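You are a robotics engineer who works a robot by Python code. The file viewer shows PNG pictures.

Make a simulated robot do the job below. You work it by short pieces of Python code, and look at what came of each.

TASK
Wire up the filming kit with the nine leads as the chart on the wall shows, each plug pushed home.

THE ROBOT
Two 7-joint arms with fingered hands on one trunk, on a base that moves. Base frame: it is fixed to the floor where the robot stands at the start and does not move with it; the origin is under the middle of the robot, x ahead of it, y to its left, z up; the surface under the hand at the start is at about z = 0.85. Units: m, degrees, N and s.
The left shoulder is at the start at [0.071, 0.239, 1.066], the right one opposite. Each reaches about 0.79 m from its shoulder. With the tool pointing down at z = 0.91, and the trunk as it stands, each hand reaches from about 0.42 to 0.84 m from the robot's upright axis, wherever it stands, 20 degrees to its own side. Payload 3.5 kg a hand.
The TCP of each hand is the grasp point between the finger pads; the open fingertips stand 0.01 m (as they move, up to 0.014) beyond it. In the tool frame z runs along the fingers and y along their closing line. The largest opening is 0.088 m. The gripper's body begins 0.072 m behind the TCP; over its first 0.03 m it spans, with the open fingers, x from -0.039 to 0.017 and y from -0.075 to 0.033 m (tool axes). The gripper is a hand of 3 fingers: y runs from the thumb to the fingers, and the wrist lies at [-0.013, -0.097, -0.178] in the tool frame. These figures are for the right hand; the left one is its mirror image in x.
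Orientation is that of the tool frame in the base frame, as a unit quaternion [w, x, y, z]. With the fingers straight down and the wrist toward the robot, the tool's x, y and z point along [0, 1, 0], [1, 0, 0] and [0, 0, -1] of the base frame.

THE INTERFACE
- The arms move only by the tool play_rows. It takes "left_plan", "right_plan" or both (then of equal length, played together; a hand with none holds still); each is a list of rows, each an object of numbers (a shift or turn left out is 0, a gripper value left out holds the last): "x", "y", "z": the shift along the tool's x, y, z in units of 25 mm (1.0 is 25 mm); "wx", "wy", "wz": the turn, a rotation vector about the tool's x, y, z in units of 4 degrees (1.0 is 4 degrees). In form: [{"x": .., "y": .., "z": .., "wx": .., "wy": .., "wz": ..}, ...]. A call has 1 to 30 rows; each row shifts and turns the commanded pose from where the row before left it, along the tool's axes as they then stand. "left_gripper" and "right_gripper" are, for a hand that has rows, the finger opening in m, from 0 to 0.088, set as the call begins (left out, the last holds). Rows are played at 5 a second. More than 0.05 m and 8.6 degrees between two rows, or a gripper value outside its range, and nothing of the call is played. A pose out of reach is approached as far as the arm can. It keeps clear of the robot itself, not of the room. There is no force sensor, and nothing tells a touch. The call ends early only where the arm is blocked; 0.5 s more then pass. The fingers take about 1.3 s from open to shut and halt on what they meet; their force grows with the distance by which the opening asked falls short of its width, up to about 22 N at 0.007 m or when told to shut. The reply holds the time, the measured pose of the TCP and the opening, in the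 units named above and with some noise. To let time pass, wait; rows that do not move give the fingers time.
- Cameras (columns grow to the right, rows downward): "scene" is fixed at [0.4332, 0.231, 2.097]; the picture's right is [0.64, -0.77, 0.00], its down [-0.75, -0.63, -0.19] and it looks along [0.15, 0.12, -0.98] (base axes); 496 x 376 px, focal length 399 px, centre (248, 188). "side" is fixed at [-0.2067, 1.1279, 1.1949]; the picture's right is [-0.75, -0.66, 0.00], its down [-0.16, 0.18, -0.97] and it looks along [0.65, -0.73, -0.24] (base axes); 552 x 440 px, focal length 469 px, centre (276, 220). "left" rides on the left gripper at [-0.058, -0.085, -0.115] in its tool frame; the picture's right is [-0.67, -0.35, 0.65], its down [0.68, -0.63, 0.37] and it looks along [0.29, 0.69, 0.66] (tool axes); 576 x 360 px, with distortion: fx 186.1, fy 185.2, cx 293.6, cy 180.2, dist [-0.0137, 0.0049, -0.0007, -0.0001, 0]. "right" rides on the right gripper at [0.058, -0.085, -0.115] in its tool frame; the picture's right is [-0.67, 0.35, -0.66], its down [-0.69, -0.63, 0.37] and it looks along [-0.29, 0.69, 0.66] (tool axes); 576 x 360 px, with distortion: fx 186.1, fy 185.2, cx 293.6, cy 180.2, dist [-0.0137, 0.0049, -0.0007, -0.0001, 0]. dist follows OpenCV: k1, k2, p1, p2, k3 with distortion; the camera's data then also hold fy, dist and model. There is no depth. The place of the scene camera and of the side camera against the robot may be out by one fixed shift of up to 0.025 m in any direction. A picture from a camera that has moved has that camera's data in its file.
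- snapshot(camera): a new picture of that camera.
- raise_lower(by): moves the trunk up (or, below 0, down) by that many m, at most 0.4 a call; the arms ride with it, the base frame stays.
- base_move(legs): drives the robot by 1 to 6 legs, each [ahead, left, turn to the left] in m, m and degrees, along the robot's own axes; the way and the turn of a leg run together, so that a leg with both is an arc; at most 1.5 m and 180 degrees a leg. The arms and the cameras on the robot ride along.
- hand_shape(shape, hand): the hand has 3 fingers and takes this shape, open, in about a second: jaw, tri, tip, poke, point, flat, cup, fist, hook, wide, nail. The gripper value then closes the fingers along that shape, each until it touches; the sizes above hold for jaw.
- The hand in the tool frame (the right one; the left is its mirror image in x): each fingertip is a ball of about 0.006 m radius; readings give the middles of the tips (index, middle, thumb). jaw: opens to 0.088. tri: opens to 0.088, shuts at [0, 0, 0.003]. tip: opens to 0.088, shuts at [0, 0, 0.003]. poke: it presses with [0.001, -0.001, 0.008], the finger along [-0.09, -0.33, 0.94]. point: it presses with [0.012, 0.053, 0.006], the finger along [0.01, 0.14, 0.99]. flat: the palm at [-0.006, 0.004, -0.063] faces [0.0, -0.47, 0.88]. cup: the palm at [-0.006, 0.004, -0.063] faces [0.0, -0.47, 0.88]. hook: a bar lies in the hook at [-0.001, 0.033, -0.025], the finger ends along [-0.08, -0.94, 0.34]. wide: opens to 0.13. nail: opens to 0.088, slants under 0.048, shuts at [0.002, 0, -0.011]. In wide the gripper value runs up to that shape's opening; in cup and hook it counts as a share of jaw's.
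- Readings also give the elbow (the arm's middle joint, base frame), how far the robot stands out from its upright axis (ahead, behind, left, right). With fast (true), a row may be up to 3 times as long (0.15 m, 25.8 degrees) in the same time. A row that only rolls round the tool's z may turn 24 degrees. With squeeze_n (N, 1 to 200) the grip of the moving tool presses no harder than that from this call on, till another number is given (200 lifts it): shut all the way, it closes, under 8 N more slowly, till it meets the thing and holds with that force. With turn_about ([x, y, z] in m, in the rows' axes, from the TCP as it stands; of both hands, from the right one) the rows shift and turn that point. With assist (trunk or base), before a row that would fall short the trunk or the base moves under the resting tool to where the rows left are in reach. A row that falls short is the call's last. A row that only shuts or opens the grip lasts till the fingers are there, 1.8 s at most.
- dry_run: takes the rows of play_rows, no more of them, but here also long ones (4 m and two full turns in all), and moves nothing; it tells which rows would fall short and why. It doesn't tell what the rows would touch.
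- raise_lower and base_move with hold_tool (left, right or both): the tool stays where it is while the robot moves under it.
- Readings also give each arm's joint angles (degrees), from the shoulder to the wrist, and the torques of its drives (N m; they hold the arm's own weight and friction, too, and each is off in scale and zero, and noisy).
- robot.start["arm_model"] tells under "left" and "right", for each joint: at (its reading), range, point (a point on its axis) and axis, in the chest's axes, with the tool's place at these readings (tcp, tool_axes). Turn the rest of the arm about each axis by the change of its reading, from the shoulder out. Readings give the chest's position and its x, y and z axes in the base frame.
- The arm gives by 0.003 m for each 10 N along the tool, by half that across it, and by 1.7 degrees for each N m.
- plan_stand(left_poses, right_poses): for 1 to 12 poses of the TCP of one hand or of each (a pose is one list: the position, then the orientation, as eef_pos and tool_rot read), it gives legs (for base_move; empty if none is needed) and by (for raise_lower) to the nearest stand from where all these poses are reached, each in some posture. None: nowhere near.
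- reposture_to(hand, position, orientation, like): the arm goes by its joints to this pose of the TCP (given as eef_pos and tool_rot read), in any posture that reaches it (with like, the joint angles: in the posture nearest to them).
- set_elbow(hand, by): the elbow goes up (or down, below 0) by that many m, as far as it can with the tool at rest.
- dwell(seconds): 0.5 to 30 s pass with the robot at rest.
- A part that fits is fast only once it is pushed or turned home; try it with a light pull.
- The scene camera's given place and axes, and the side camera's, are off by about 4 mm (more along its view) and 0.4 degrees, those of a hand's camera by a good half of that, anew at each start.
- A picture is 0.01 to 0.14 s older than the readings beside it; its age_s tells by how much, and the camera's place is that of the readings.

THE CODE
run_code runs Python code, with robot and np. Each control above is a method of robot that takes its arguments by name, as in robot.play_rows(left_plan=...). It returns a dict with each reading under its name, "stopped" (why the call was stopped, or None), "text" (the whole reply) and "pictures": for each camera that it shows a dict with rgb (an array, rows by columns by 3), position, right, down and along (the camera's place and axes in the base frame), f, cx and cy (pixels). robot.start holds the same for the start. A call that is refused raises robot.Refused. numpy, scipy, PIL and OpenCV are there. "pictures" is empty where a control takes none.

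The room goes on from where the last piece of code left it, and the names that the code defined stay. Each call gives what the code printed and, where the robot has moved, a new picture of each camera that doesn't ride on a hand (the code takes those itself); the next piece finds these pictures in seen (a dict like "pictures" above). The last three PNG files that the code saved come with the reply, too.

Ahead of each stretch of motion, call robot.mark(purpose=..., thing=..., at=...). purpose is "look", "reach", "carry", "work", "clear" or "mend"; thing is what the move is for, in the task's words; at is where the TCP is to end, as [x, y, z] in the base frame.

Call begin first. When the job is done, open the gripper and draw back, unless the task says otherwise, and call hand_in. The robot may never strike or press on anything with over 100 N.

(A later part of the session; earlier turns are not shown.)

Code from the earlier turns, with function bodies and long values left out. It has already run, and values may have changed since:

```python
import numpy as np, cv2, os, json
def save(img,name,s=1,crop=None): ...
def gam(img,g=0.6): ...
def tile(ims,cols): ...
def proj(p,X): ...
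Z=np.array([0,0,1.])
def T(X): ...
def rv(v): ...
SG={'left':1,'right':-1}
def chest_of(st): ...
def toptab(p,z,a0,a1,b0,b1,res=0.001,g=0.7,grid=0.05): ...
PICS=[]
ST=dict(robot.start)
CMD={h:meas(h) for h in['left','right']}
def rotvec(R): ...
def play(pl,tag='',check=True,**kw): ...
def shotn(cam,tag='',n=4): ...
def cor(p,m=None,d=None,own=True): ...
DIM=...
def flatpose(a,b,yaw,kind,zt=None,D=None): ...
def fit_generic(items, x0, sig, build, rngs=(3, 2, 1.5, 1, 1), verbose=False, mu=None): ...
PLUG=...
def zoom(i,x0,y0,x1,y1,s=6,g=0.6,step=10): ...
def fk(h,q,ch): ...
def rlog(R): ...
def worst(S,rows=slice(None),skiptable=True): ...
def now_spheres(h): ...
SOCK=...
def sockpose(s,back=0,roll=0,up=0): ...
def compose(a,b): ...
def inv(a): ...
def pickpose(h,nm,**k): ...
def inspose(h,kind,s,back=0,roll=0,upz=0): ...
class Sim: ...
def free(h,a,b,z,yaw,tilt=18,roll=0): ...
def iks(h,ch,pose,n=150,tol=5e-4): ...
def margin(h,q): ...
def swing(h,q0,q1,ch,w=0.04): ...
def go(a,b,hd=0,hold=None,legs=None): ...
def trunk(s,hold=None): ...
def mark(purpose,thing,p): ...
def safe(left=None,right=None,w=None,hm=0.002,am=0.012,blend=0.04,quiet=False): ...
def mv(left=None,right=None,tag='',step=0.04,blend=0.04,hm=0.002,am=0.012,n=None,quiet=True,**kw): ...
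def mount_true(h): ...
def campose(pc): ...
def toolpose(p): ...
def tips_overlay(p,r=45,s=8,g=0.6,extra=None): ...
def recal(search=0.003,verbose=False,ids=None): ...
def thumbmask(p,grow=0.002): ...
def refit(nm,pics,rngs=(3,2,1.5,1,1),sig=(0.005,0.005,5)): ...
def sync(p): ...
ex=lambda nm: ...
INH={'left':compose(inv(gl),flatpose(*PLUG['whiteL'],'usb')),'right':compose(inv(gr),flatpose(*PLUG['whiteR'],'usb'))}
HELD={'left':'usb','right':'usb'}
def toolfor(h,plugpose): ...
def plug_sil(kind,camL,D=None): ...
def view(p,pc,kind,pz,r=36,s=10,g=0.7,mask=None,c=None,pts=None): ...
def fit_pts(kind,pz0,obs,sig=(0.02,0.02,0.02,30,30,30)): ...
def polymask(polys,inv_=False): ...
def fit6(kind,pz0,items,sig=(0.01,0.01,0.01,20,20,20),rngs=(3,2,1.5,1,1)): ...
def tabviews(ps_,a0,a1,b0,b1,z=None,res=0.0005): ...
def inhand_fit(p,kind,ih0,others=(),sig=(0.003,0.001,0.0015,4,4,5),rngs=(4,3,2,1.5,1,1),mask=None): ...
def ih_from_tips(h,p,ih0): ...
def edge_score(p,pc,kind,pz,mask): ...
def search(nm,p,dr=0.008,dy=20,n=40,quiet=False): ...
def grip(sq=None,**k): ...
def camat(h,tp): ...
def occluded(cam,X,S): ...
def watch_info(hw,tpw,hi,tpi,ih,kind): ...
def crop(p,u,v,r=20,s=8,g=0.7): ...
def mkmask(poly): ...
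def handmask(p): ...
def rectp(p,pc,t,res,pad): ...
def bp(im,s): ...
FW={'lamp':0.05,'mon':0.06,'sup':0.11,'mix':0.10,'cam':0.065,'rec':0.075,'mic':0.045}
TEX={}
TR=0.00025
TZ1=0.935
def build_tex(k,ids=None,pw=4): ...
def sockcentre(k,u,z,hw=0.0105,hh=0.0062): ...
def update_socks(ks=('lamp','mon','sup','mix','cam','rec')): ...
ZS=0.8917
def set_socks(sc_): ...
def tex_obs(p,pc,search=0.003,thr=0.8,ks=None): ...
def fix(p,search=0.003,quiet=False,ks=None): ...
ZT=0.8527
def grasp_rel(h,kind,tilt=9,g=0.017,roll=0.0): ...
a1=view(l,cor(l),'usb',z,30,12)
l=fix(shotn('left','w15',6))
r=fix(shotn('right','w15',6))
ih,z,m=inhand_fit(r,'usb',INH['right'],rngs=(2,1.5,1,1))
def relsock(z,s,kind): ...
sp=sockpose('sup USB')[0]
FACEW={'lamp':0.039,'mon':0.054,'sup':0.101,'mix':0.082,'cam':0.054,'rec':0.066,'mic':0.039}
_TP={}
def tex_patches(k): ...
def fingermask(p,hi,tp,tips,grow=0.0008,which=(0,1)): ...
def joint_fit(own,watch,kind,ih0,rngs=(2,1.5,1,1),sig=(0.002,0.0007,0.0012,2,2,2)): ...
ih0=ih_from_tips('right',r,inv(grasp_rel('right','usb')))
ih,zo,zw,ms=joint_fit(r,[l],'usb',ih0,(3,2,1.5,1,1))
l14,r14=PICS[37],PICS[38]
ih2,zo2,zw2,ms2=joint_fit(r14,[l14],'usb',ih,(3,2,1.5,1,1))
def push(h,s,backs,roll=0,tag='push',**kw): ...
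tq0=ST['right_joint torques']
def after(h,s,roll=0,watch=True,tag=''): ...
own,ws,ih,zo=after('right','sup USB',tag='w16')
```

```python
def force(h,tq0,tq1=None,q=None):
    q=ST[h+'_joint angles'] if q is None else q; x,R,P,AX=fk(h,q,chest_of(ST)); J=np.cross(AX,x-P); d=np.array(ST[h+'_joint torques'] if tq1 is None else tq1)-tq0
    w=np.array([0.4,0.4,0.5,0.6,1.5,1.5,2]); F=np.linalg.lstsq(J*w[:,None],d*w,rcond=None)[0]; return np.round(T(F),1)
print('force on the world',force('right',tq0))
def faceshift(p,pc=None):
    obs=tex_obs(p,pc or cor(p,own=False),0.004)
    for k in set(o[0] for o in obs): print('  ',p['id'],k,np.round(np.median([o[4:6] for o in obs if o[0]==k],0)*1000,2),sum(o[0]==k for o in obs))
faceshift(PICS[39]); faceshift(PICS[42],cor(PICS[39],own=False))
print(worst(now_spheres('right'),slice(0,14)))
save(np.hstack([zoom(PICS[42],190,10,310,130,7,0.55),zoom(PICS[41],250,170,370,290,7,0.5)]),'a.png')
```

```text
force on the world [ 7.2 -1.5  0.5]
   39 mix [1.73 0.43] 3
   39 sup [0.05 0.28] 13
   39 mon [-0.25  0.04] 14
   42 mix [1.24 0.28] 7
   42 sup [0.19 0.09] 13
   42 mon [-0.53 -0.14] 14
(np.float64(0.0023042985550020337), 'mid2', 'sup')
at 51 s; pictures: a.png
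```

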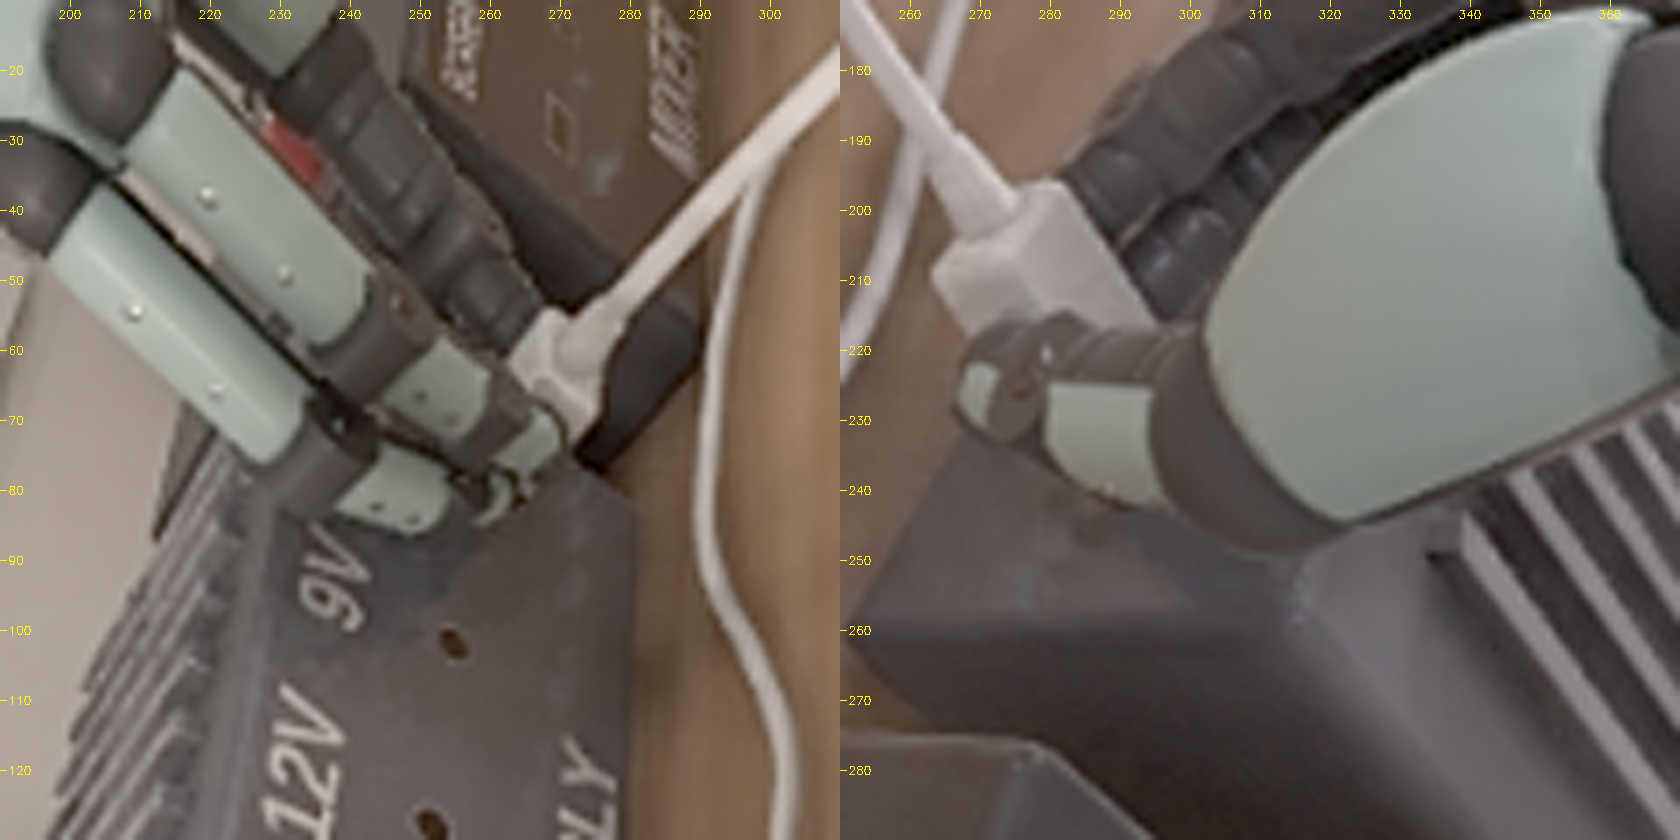

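```python
N_=sockpose('sup USB')[1][:,0]
def shove(h,ds,n_,tag='push',**kw):
    p,R=CMD[h]; return play({h:[(p+n_*d,R) for d in ds]},tag,**kw)
shove('right',[0,0.001,0.002,0.003],N_,squeeze_n=22,right_gripper=0.0)
print('force',force('right',tq0))
INH['right']=ih
own,ws,ih,zo=after('right','sup USB',tag='w17'); faceshift(ws[0],cor(PICS[39],own=False)); print(worst(now_spheres('right'),slice(0,14)))
```

```text
push right at [0.7453 0.2807 0.8959] err mm [-3.6  0.1  1.9] deg [ 0.13  0.08 -0.25] w 0.0098
force [ 7.1  1.8 -0.2]
 fix 43 right w17 n 4 {'mix': 4} med 0.10 max 0.14 [-0.3  0.8 -1.4] [ 0.02 -0.    0.01]
 fix 44 left w17 n 35 {'mix': 8, 'sup': 13, 'mon': 14} med 0.07 max 0.99 [-0.5  0.8  0.1] [ 0.08 -0.04  0.01]
 tool minus cmd [-2.  -0.6  0.5] [ 0.08  0.06 -0.13] [12.7, 4.36, 3.54, -0.82, -0.44, 0.88, -0.39] [[0.0098, 0.008, 0.0027], [-0.0077, 0.0104, 0.0026], [0.0007, -0.0143, 0.0022]]
 joint right in hand [-0.0133 -0.0017  0.0042] rot [ 0.6 -0.2 10.8] cams differ [-0.   0.1 -0.2] med 0.16 85 sd [0.22 0.38 0.45] [1.5 0.7 0.6] tips [[-22.3, 11.3, -1.9], [-4.9, 12.4, 1.3], [-14.9, -11.6, -1.2]]
 in socket frame: face [-2.4 -0.8  0.5] tip [6.5 0.3 0.3] mm, turn(roll,pitch,yaw) [-2.   1.6  7.3]
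   44 mix [1.88 0.31] 6
   44 sup [ 0.82 -0.09] 13
   44 mon [ 0.08 -0.42] 14
(np.float64(-0.0013042283289301723), 'mid2', 'sup')
at 53 s; pictures: scene, side, a.png
```

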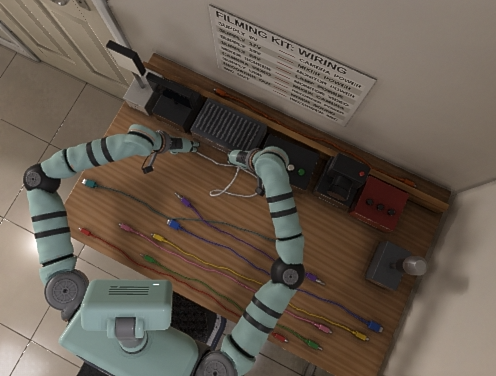

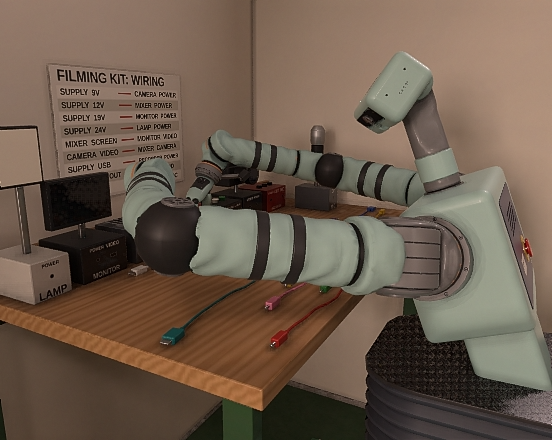

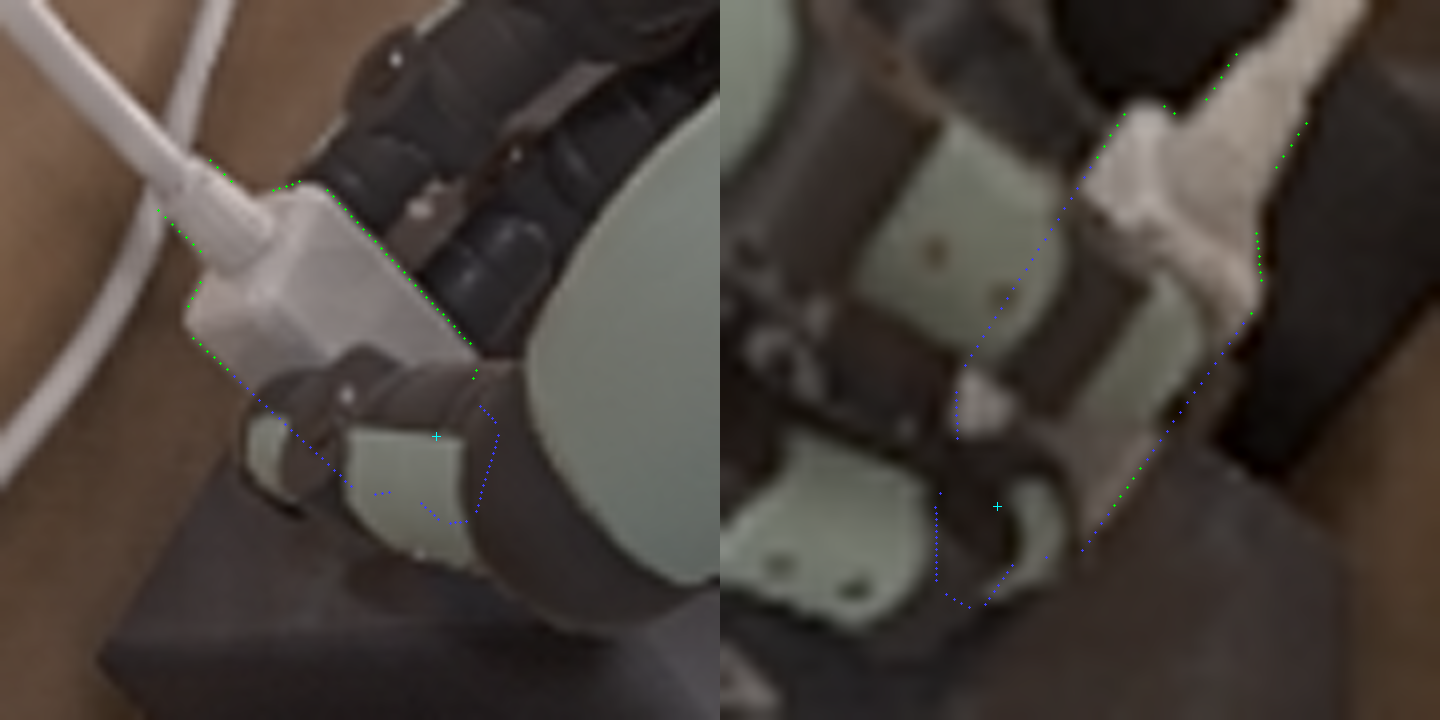

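```python
shove('right',[-0.003],N_)
grip(right=0.028)
tq0=ST['right_joint torques']
own=fix(shotn('right','w18',5)); w_=fix(shotn('left','w18',5))
def seated(own,watch,s,kind,back0=0.002,roll0=0,rngs=(4,3,2,1.5,1,1),show_=True):
    z0=sockpose(s,back0,roll0); items=[]
    for p in([own] if own else[])+list(watch):
        m=thumbmask(p,0.001) if p is own else handmask(p)|(fingermask(p,own['cam'],toolpose(own),own['st'][own['cam']+'_fingertips']) if own else 0)
        items.append((p,cor(p),0,m))
    tl=DIM[kind]['tl']
    def b(x,key):
        R=z0[1]@rv(x[3:6]); return (kind,z0[0]+z0[1]@x[:3],R,None)
    x,sd,med,n=fit_generic(items,np.zeros(6),[0.004,0.0004,0.0004,5,3,3],b,rngs); z=b(x,0)[1:3]; rel=relsock(z,s,kind); print('  med',round(med,2),n,'sd',np.round(sd[0]*1000,2))
    if show_: save(tile([view(p,pc,kind,z,*((45,8) if p is own else(24,15)),mask=m,pts=[sockpose(s)[0]]) for p,pc,_,m in items],2),'a.png')
    return z,rel
z,rel=seated(own,[w_],'sup USB','usb'); faceshift(w_,cor(PICS[39],own=False))
```

```text
push right at [0.7442 0.2796 0.8948] err mm [-1.6 -1.   0.8] deg [ 0.13  0.08 -0.25] w 0.01
right w 0.028 [[0.0052, 0.0206, 0.003], [-0.0097, 0.02, 0.0028], [0.0002, -0.0207, 0.0012]]
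 fix 45 right w18 n 4 {'mix': 4} med 0.10 max 0.15 [ 1.1 -0.7 -0.3] [ 0.01 -0.04 -0.  ]
 fix 46 left w18 n 32 {'mix': 6, 'sup': 12, 'mon': 14} med 0.07 max 0.76 [-0.3  0.4 -0.4] [0.07 0.03 0.12]
 in socket frame: face [-2.  -0.2  0.3] tip [6.9 0.3 0.3] mm, turn(roll,pitch,yaw) [-2.1 -0.1  3.7]
  med 0.18 109 sd 0.17
   46 mix [-1.21  0.27] 7
   46 sup [-0.73  0.1 ] 12
   46 mon [-0.38 -0.09] 14
at 55 s; pictures: scene, side, a.png
```

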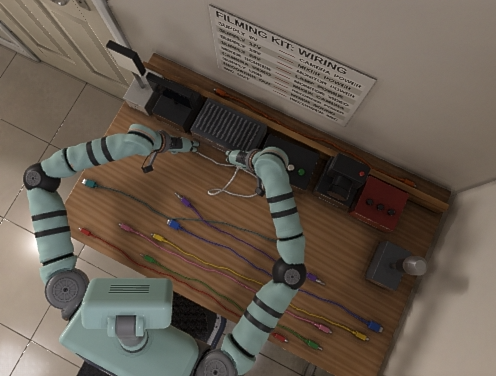

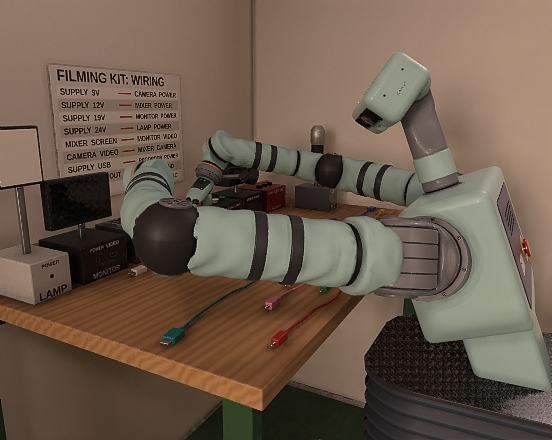

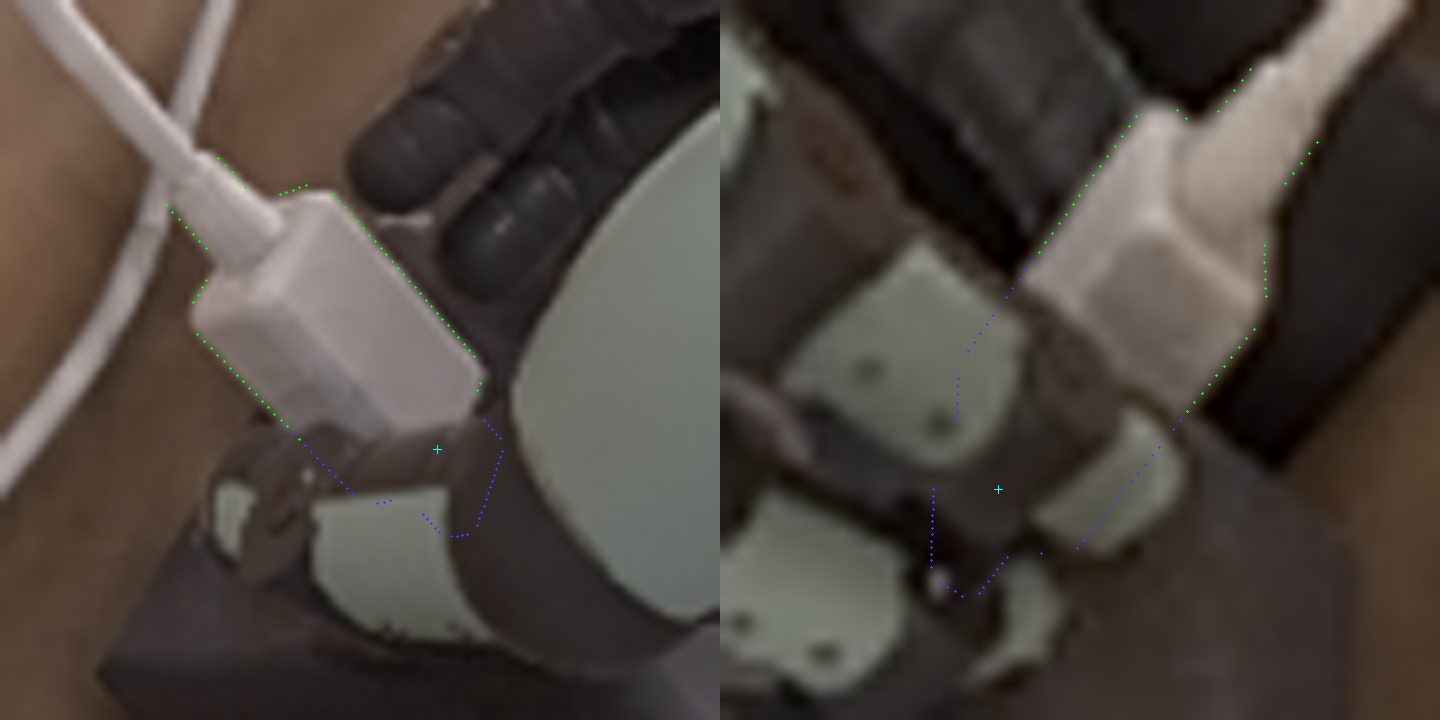

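```python
sync(own)
g2=compose(sockpose('sup USB',0.002),grasp_rel('right','usb',9,0.0205))
mv(None,[g2],'regrip',n=2,hm=-0.01)
grip(sq=16,right=0.0)
tq0=ST['right_joint torques']; INH['right']=inv(grasp_rel('right','usb',9,0.0205))
shove('right',[0.002,0.0045,0.007],N_)
print('force',force('right',tq0))
own,ws,ih,zo=after('right','sup USB',tag='w19'); print(worst(now_spheres('right'),slice(0,14)))
```

```text
regrip right at [0.7377 0.2835 0.895 ] err mm [-2.3  2.   0.4] deg [ 0.11 -0.49  0.35] w 0.028
right w 0.011 [[0.0049, 0.0082, 0.005], [-0.0101, 0.009, 0.0038], [0.0007, -0.0169, 0.0023]]
  push right at [0.7417 0.2844 0.8956] err mm [-5.4  2.9  1. ] deg [ 0.04 -0.14  0.34] w 0.0103
force [ 6.9 -2.1  0.4]
 fix 47 right w19 n 5 {'mix': 3, 'sup': 2} med 0.12 max 0.24 [-0.2 -0.3  0.9] [ 0.07 -0.02  0.02]
 fix 48 left w19 n 34 {'mix': 7, 'sup': 13, 'mon': 14} med 0.06 max 1.01 [-0.5  0.1 -0.2] [ 0.11 -0.    0.07]
 tool minus cmd [-4.3  2.8  1.2] [ 0.07 -0.21  0.38] [12.13, 7.64, 3.83, -1.4, -1.05, 0.41, -0.34] [[0.0052, 0.0092, 0.0039], [-0.0074, 0.0082, 0.0031], [0.0028, -0.0162, 0.0021]]
 joint right in hand [-0.0183 -0.0031  0.0069] rot [-2.1  2.5 -3.6] cams differ [-0.1 -0.  -0.1] med 0.19 80 sd [0.24 0.44 0.47] [1.6 0.7 0.7] tips [[-24.4, 10.8, -1.3], [-12.2, 10.4, 1.9], [-20.8, -14.5, 0.0]]
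 in socket frame: face [-1.1  1.4  0.2] tip [ 7.8  0.9 -0.1] mm, turn(roll,pitch,yaw) [-2.   2.3 -3.2]
(np.float64(0.0015412149527936972), 'mid2', 'sup')
at 58 s; pictures: scene, side, a.png
```

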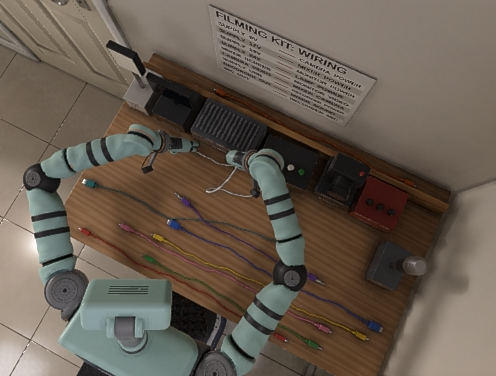

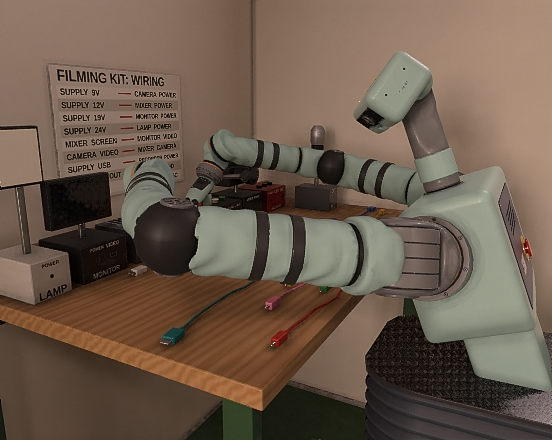

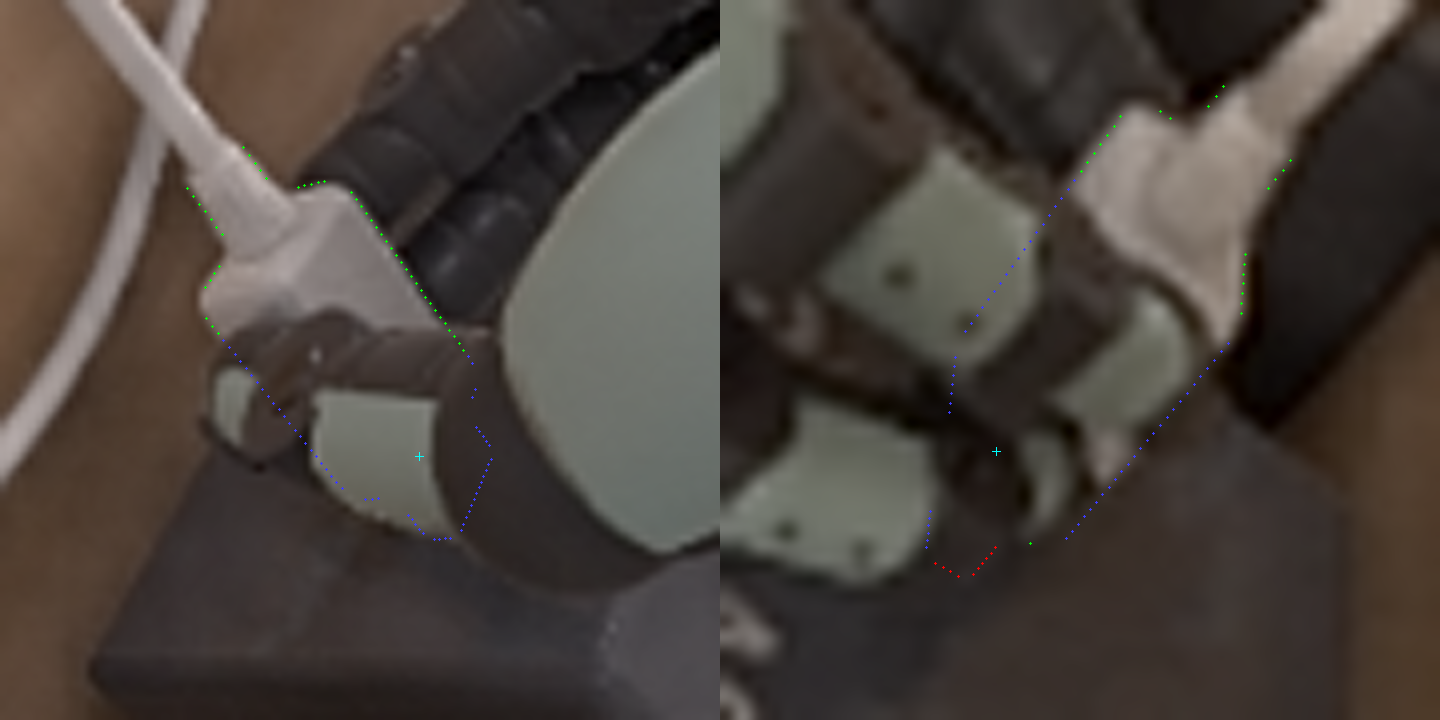

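```python
U_=sockpose('sup USB')[1][:,1]; p,R=CMD['right']
play({'right':[(p+N_*0.0015-U_*0.0012,R),(p+N_*0.003-U_*0.002-Z*0.0005,R)]},'push')
print('force',force('right',tq0),np.array(ST['right_joint torques'])-tq0)
INH['right']=ih
own,ws,ih,zo=after('right','sup USB',tag='w20'); print(worst(now_spheres('right'),slice(0,14)))
```

```text
push right at [0.7435 0.2824 0.8958] err mm [-6.5  2.9  1.7] deg [ 0.15 -0.14  0.34] w 0.0093
force [ 9.9 -2.2  0.7] [ 0.77  3.73 -0.79 -2.7  -1.59  0.31 -0.46]
 fix 49 right w20 n 7 {'mix': 4, 'sup': 3} med 0.13 max 0.75 [-0.1  0.   0.8] [ 0.15 -0.    0.  ]
 fix 50 left w20 n 34 {'mix': 7, 'sup': 13, 'mon': 14} med 0.08 max 0.69 [-0.4  0.2 -0.3] [0.11 0.02 0.06]
 tool minus cmd [-4.7  3.2  2.3] [ 0.16 -0.26  0.45] [12.76, 8.16, 3.54, -2.37, -1.43, 0.57, -0.44] [[0.0042, 0.0087, 0.0041], [-0.0087, 0.0089, 0.0038], [0.0037, -0.0151, 0.0022]]
 joint right in hand [-0.0163 -0.0027  0.0066] rot [-1.   0.3  2. ] cams differ [-0.1  0.1 -0.2] med 0.16 84 sd [0.21 0.4  0.42] [1.3 0.5 0.6] tips [[-20.9, 10.8, -1.2], [-8.3, 11.3, 1.8], [-20.1, -13.0, -0.5]]
 in socket frame: face [-0.5  0.1  0.7] tip [ 8.4 -0.1  0.3] mm, turn(roll,pitch,yaw) [-2.9  2.5 -1.2]
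(np.float64(-0.0003867577296257016), 'mid2', 'sup')
at 59 s; pictures: scene, side, a.png
```

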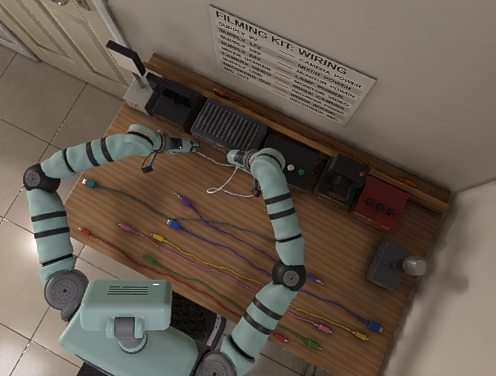

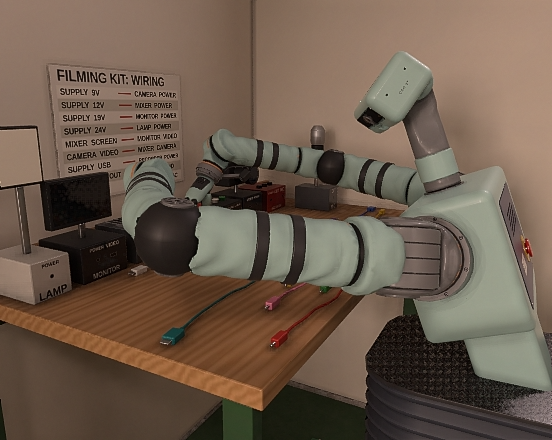

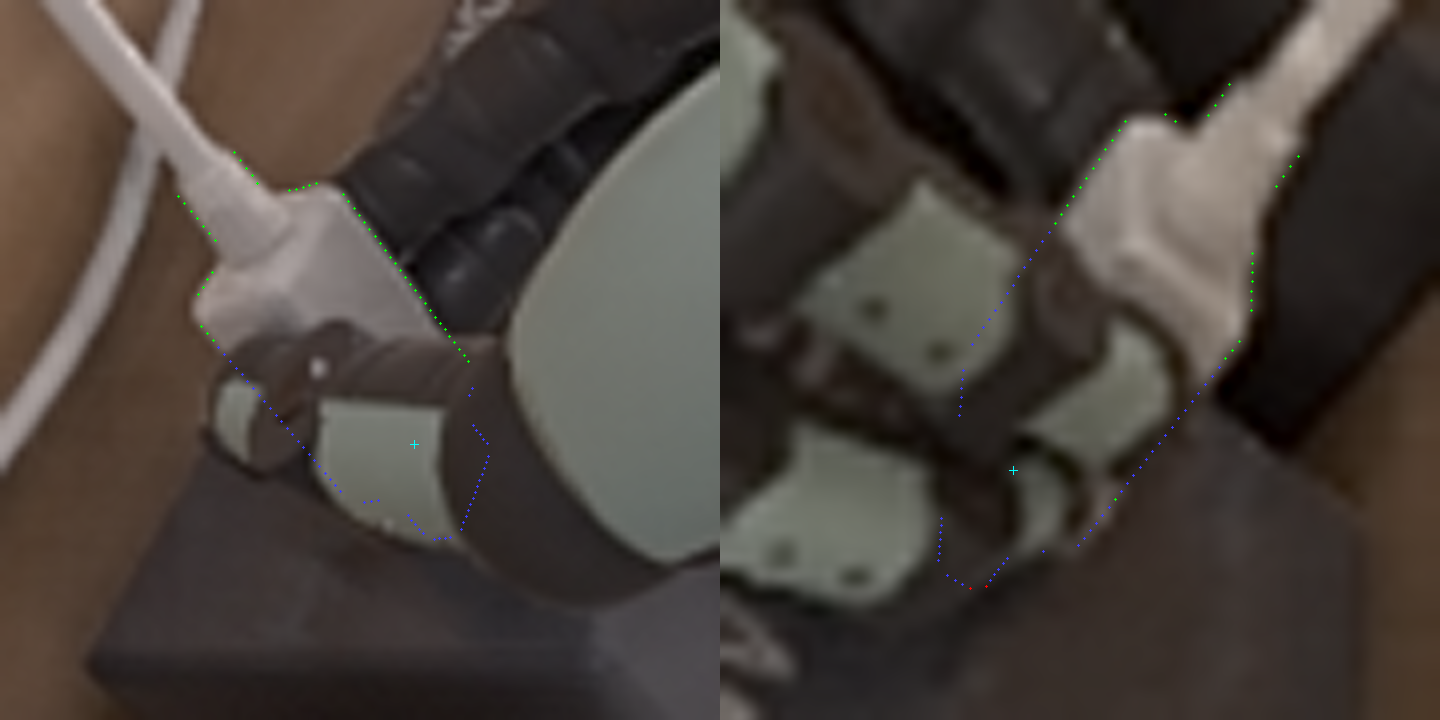

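```python
p,R=CMD['right']
play({'right':[(p-N_*0.004+U_*0.001,R),(p-N_*0.008+U_*0.002,R),(p-N_*0.011+U_*0.002,R)]},'pull')
print('force',force('right',tq0),np.array(ST['right_joint torques'])-tq0)
INH['right']=ih
own,ws,ih,zo=after('right','sup USB',tag='w21')
```

```text
pull right at [0.7401 0.2827 0.8947] err mm [1.1 1.1 0.6] deg [ 0.03 -0.36  0.1 ] w 0.01
force [-3.6  0.9 -0.5] [ 0.12 -1.44 -0.33  1.15  0.6  -0.1   0.08]
 fix 51 right w21 n 6 {'mix': 4, 'sup': 2} med 0.15 max 0.28 [-0.1  0.4 -0.5] [ 0.09 -0.    0.03]
 fix 52 left w21 n 33 {'mix': 6, 'sup': 13, 'mon': 14} med 0.05 max 0.66 [-1.1  0.4 -0.3] [0.06 0.06 0.05]
 tool minus cmd [ 1.7 -0.1  0.4] [ 0.16 -0.41  0.09] [12.11, 2.99, 4.0, 1.48, 0.76, 0.16, 0.1] [[0.0035, 0.0074, 0.0046], [-0.0087, 0.0092, 0.0029], [-0.0023, -0.0166, 0.0013]]
 joint right in hand [-0.0211 -0.0018  0.006 ] rot [ 0.4 -2.3  4.4] cams differ [-0.1  0.1 -0.3] med 0.15 83 sd [0.22 0.4  0.45] [1.6 0.6 0.6] tips [[-24.0, 10.4, -2.3], [-12.2, 11.5, 1.5], [-20.0, -13.9, 0.8]]
 in socket frame: face [-0.5 -0.4  0.3] tip [8.4 0.1 0.3] mm, turn(roll,pitch,yaw) [-2.4  0.2  2.8]
at 60 s; pictures: scene, side, a.png
```

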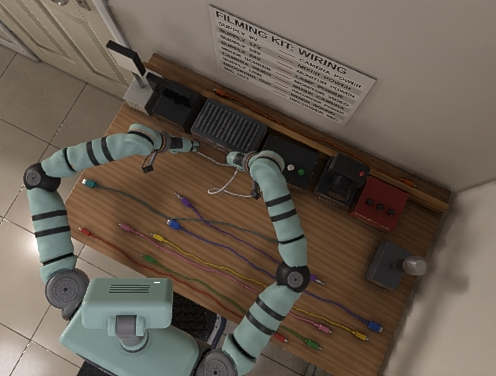

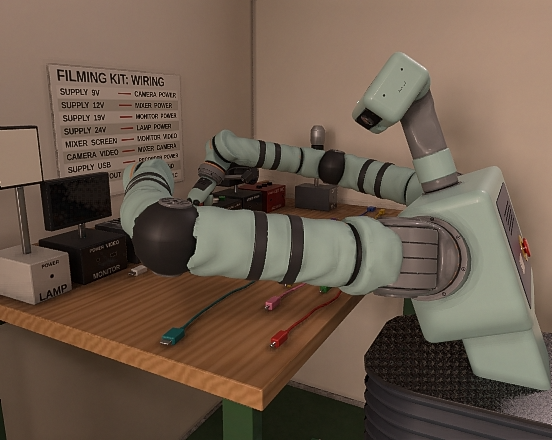

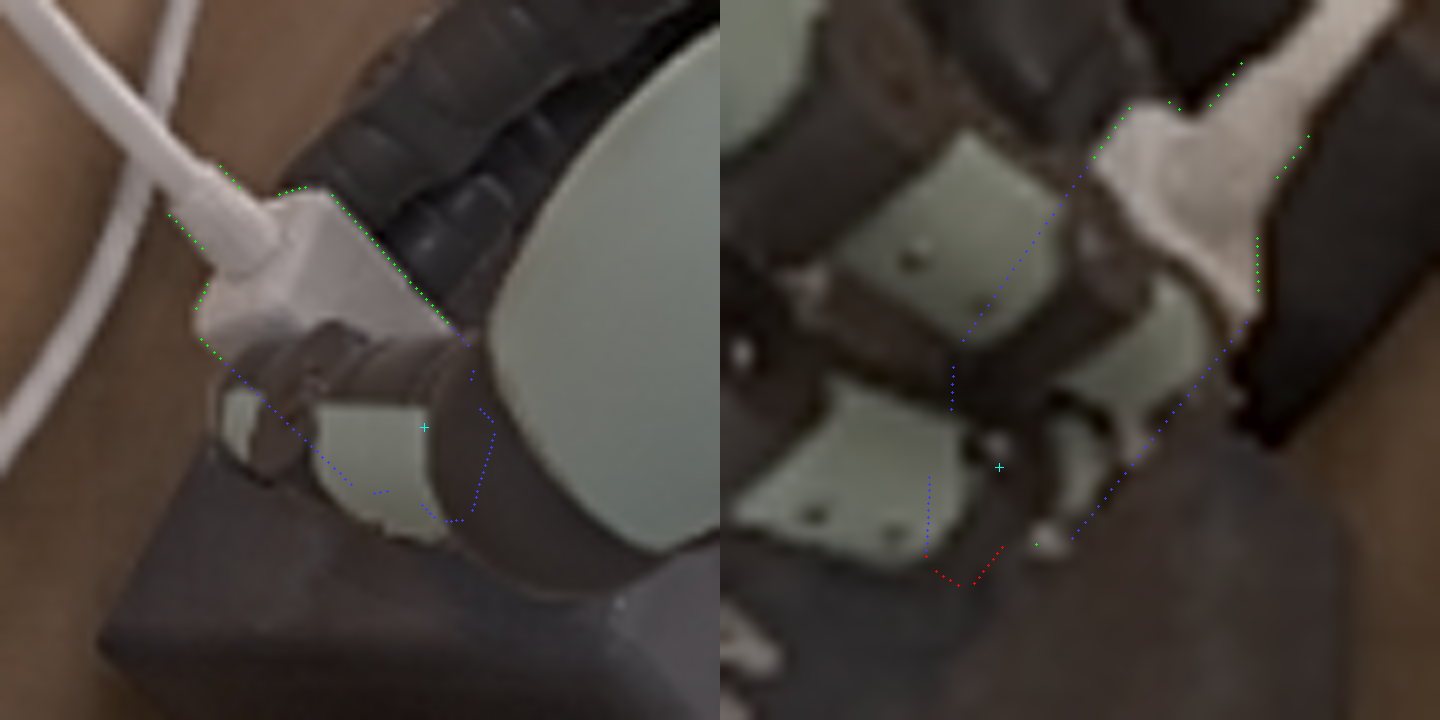

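```python
grip(right=0.026)
p,R=CMD['right']
play({'right':[(p-N_*0.0005-U_*0.001,R)]},'regrip')
grip(sq=18,right=0.0)
tq0=ST['right_joint torques']; own=fix(shotn('right','w22',4))
INH['right']=compose(inv(toolpose(own)),sockpose('sup USB',0.0005)); print(INH['right'][0])
p,R=CMD['right']
play({'right':[(p+N_*d-U_*d*0.3-Z*d*0.15,R) for d in(0.004,0.008,0.012)]},'push')
print('force',force('right',tq0),np.array(ST['right_joint torques'])-tq0)
INH['right']=(INH['right'][0]+[0.004,0,0],INH['right'][1])
own,ws,ih,zo=after('right','sup USB',tag='w23'); print(worst(now_spheres('right'),slice(0,14))); faceshift(ws[0],cor(PICS[39],own=False))
```

```text
right w 0.0262 [[0.0055, 0.0191, 0.0036], [-0.0088, 0.0191, 0.0039], [-0.001, -0.0207, 0.0017]]
  regrip right at [0.7372 0.2818 0.8967] err mm [-1.3  1.3  2.6] deg [ 0.02 -0.37  0.23] w 0.0257
right w 0.013 [[0.0045, 0.0087, 0.0035], [-0.0083, 0.0105, 0.0031], [-0.0005, -0.0149, 0.0017]]
 fix 53 right w22 n 3 {'mix': 3} med 0.11 max 0.16 [-0.1  1.5 -0.6] [ 0.03 -0.    0.01]
[-0.0232 -0.0013  0.0063]
  push right at [0.7432 0.2807 0.8949] err mm [-7.3  3.8  2.6] deg [ 0.13 -0.15  0.58] w 0.0111
force [12.1 -4.   1.1] [ 0.32  5.2  -0.41 -3.68 -2.11  0.17 -0.57]
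 fix 54 right w23 n 7 {'mix': 4, 'sup': 3} med 0.17 max 0.32 [ 0.2  0.2 -0.7] [ 0.1  -0.01 -0.01]
 fix 55 left w23 n 34 {'mix': 8, 'sup': 13, 'mon': 13} med 0.14 max 0.91 [-0.3  1.5 -0.3] [ 0.06  0.08 -0.02]
 tool minus cmd [-6.2  3.1  2.7] [ 0.39 -0.18  0.56] [12.49, 9.24, 3.67, -2.98, -1.79, 0.45, -0.56] [[0.0056, 0.0094, 0.0035], [-0.0083, 0.0105, 0.0031], [0.0038, -0.0139, 0.0025]]
 joint right in hand [-0.0187 -0.0005  0.0065] rot [-2.1  0.9  0.7] cams differ [-0.2  0.  -0.3] med 0.16 76 sd [0.21 0.41 0.45] [1.8 0.6 0.6] tips [[-24.3, 10.1, -1.0], [-10.7, 11.0, 1.9], [-22.9, -13.2, -0.6]]
 in socket frame: face [ 0.8 -0.3 -0.1] tip [ 9.6 -0.2 -0.3] mm, turn(roll,pitch,yaw) [-1.7  1.1  1. ]
(np.float64(1.509407460010409e-05), 'mid2', 'sup')
   55 mix [2.23 0.07] 6
   55 sup [-0.33  0.27] 13
   55 mon [-1.29  0.01] 14
at 64 s; pictures: scene, side, a.png
```

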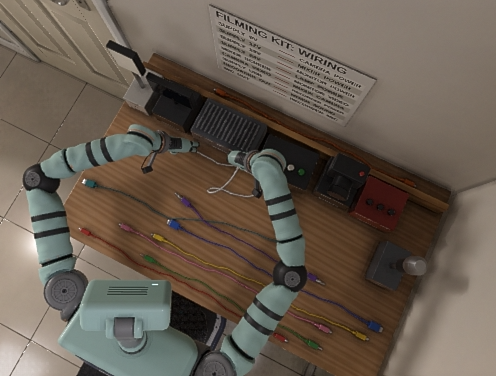

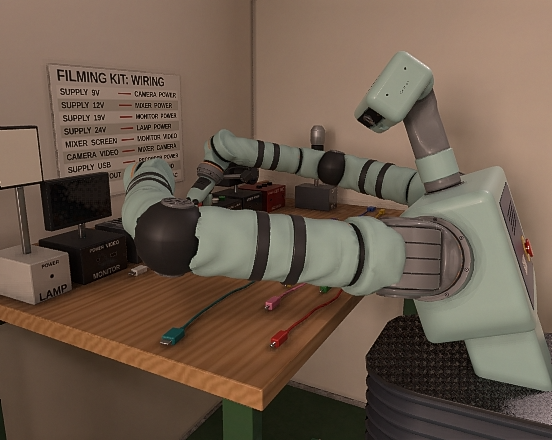

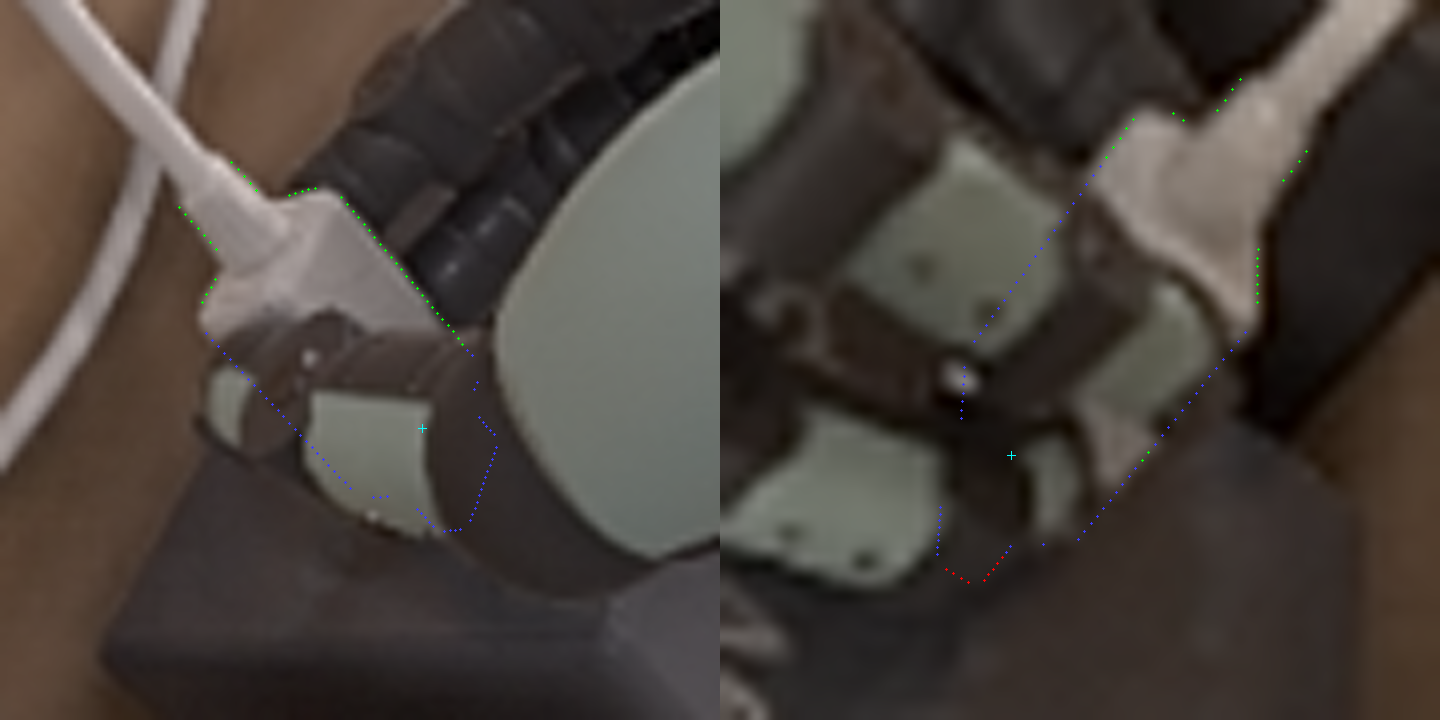

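```python
p,R=CMD['right']
play({'right':[(p-N_*d+U_*d*0.3+Z*d*0.15,R) for d in(0.005,0.0105)]},'ease')
mark('clear','white plug in SUPPLY USB',CMD['right'][0])
grip(right=0.028)
own=fix(shotn('right','w24',6)); w_=fix(shotn('left','w24',6))
z,rel=seated(own,[w_],'sup USB','usb',0.0); 
z,rel=seated(own,[],'sup USB','usb',0.0,show_=False)
```

```text
ease right at [0.7403 0.2804 0.8938] err mm [ 0.2  0.3 -0. ] deg [ 0.03 -0.36  0.1 ] w 0.0098
right w 0.0267 [[0.0052, 0.0201, 0.0029], [-0.008, 0.0203, 0.0028], [0.0002, -0.0217, 0.0036]]
 fix 56 right w24 n 5 {'mix': 4, 'sup': 1} med 0.14 max 0.53 [-0.6  0.4 -0.8] [0.07 0.01 0.07]
 fix 57 left w24 n 32 {'mix': 6, 'sup': 12, 'mon': 14} med 0.12 max 0.47 [-0.4  1.8 -0.8] [ 0.05  0.1  -0.07]
 in socket frame: face [ 0.2 -0.2  0.1] tip [9.1 0.1 0.2] mm, turn(roll,pitch,yaw) [-3.4 -1.1  2.3]
  med 0.2 76 sd 0.18
 in socket frame: face [ 0.5 -0.2 -0.1] tip [9.4 0.1 0. ] mm, turn(roll,pitch,yaw) [ 1.1 -0.8  2.3]
  med 0.09 49 sd 0.46
at 66 s; pictures: scene, side, a.png
```

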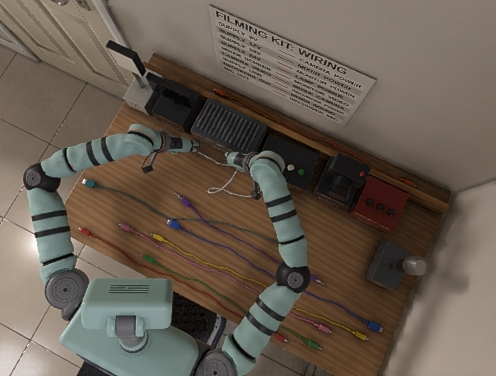

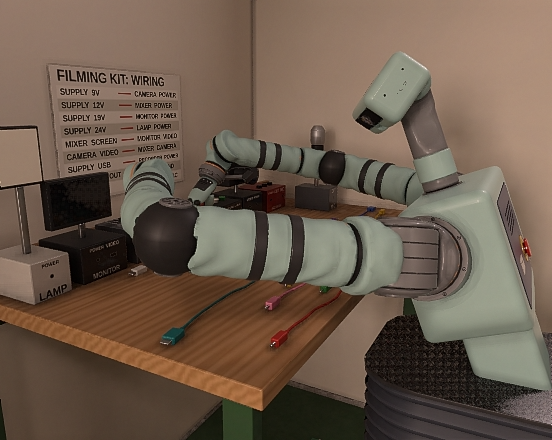

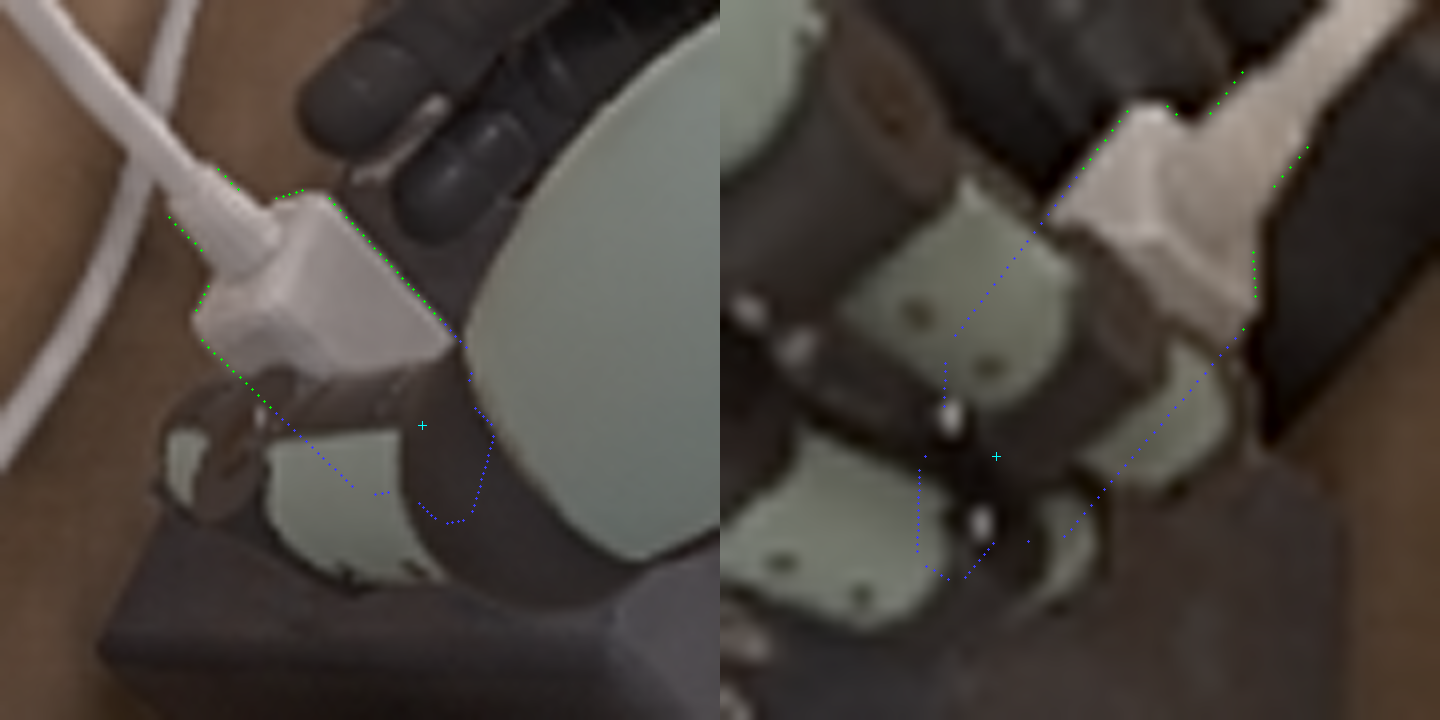

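```python
PLUG['whiteL']=[0.735,0.50,85]
search('whiteL',w_,0.012,15,30)
save(np.hstack([view(w_,cor(w_),'usb',flatpose(*PLUG['whiteL'],'usb'),45,8,mask=thumbmask(w_)),cv2.resize(toptab(cor(w_),ZT+0.004,0.62,0.78,0.38,0.54,0.0004,0.7,0.02),(720,720))]),'a.png')
save(tabviews([shotn('scene','w24',3)],0.45,0.8,0.0,0.6),'b.png')
print(T(toolpose(w_)[0]))
```

```text
whiteL search [ 0.735  0.5   85.   ] -> [ 0.7228  0.509  92.6747] 0.311
whiteL [ 0.7228  0.509  92.6747] -> [ 0.7227  0.509  93.337 ] med 0.16 53
[0.7123 0.4567 0.8654]
at 66 s; pictures: a.png, b.png
```

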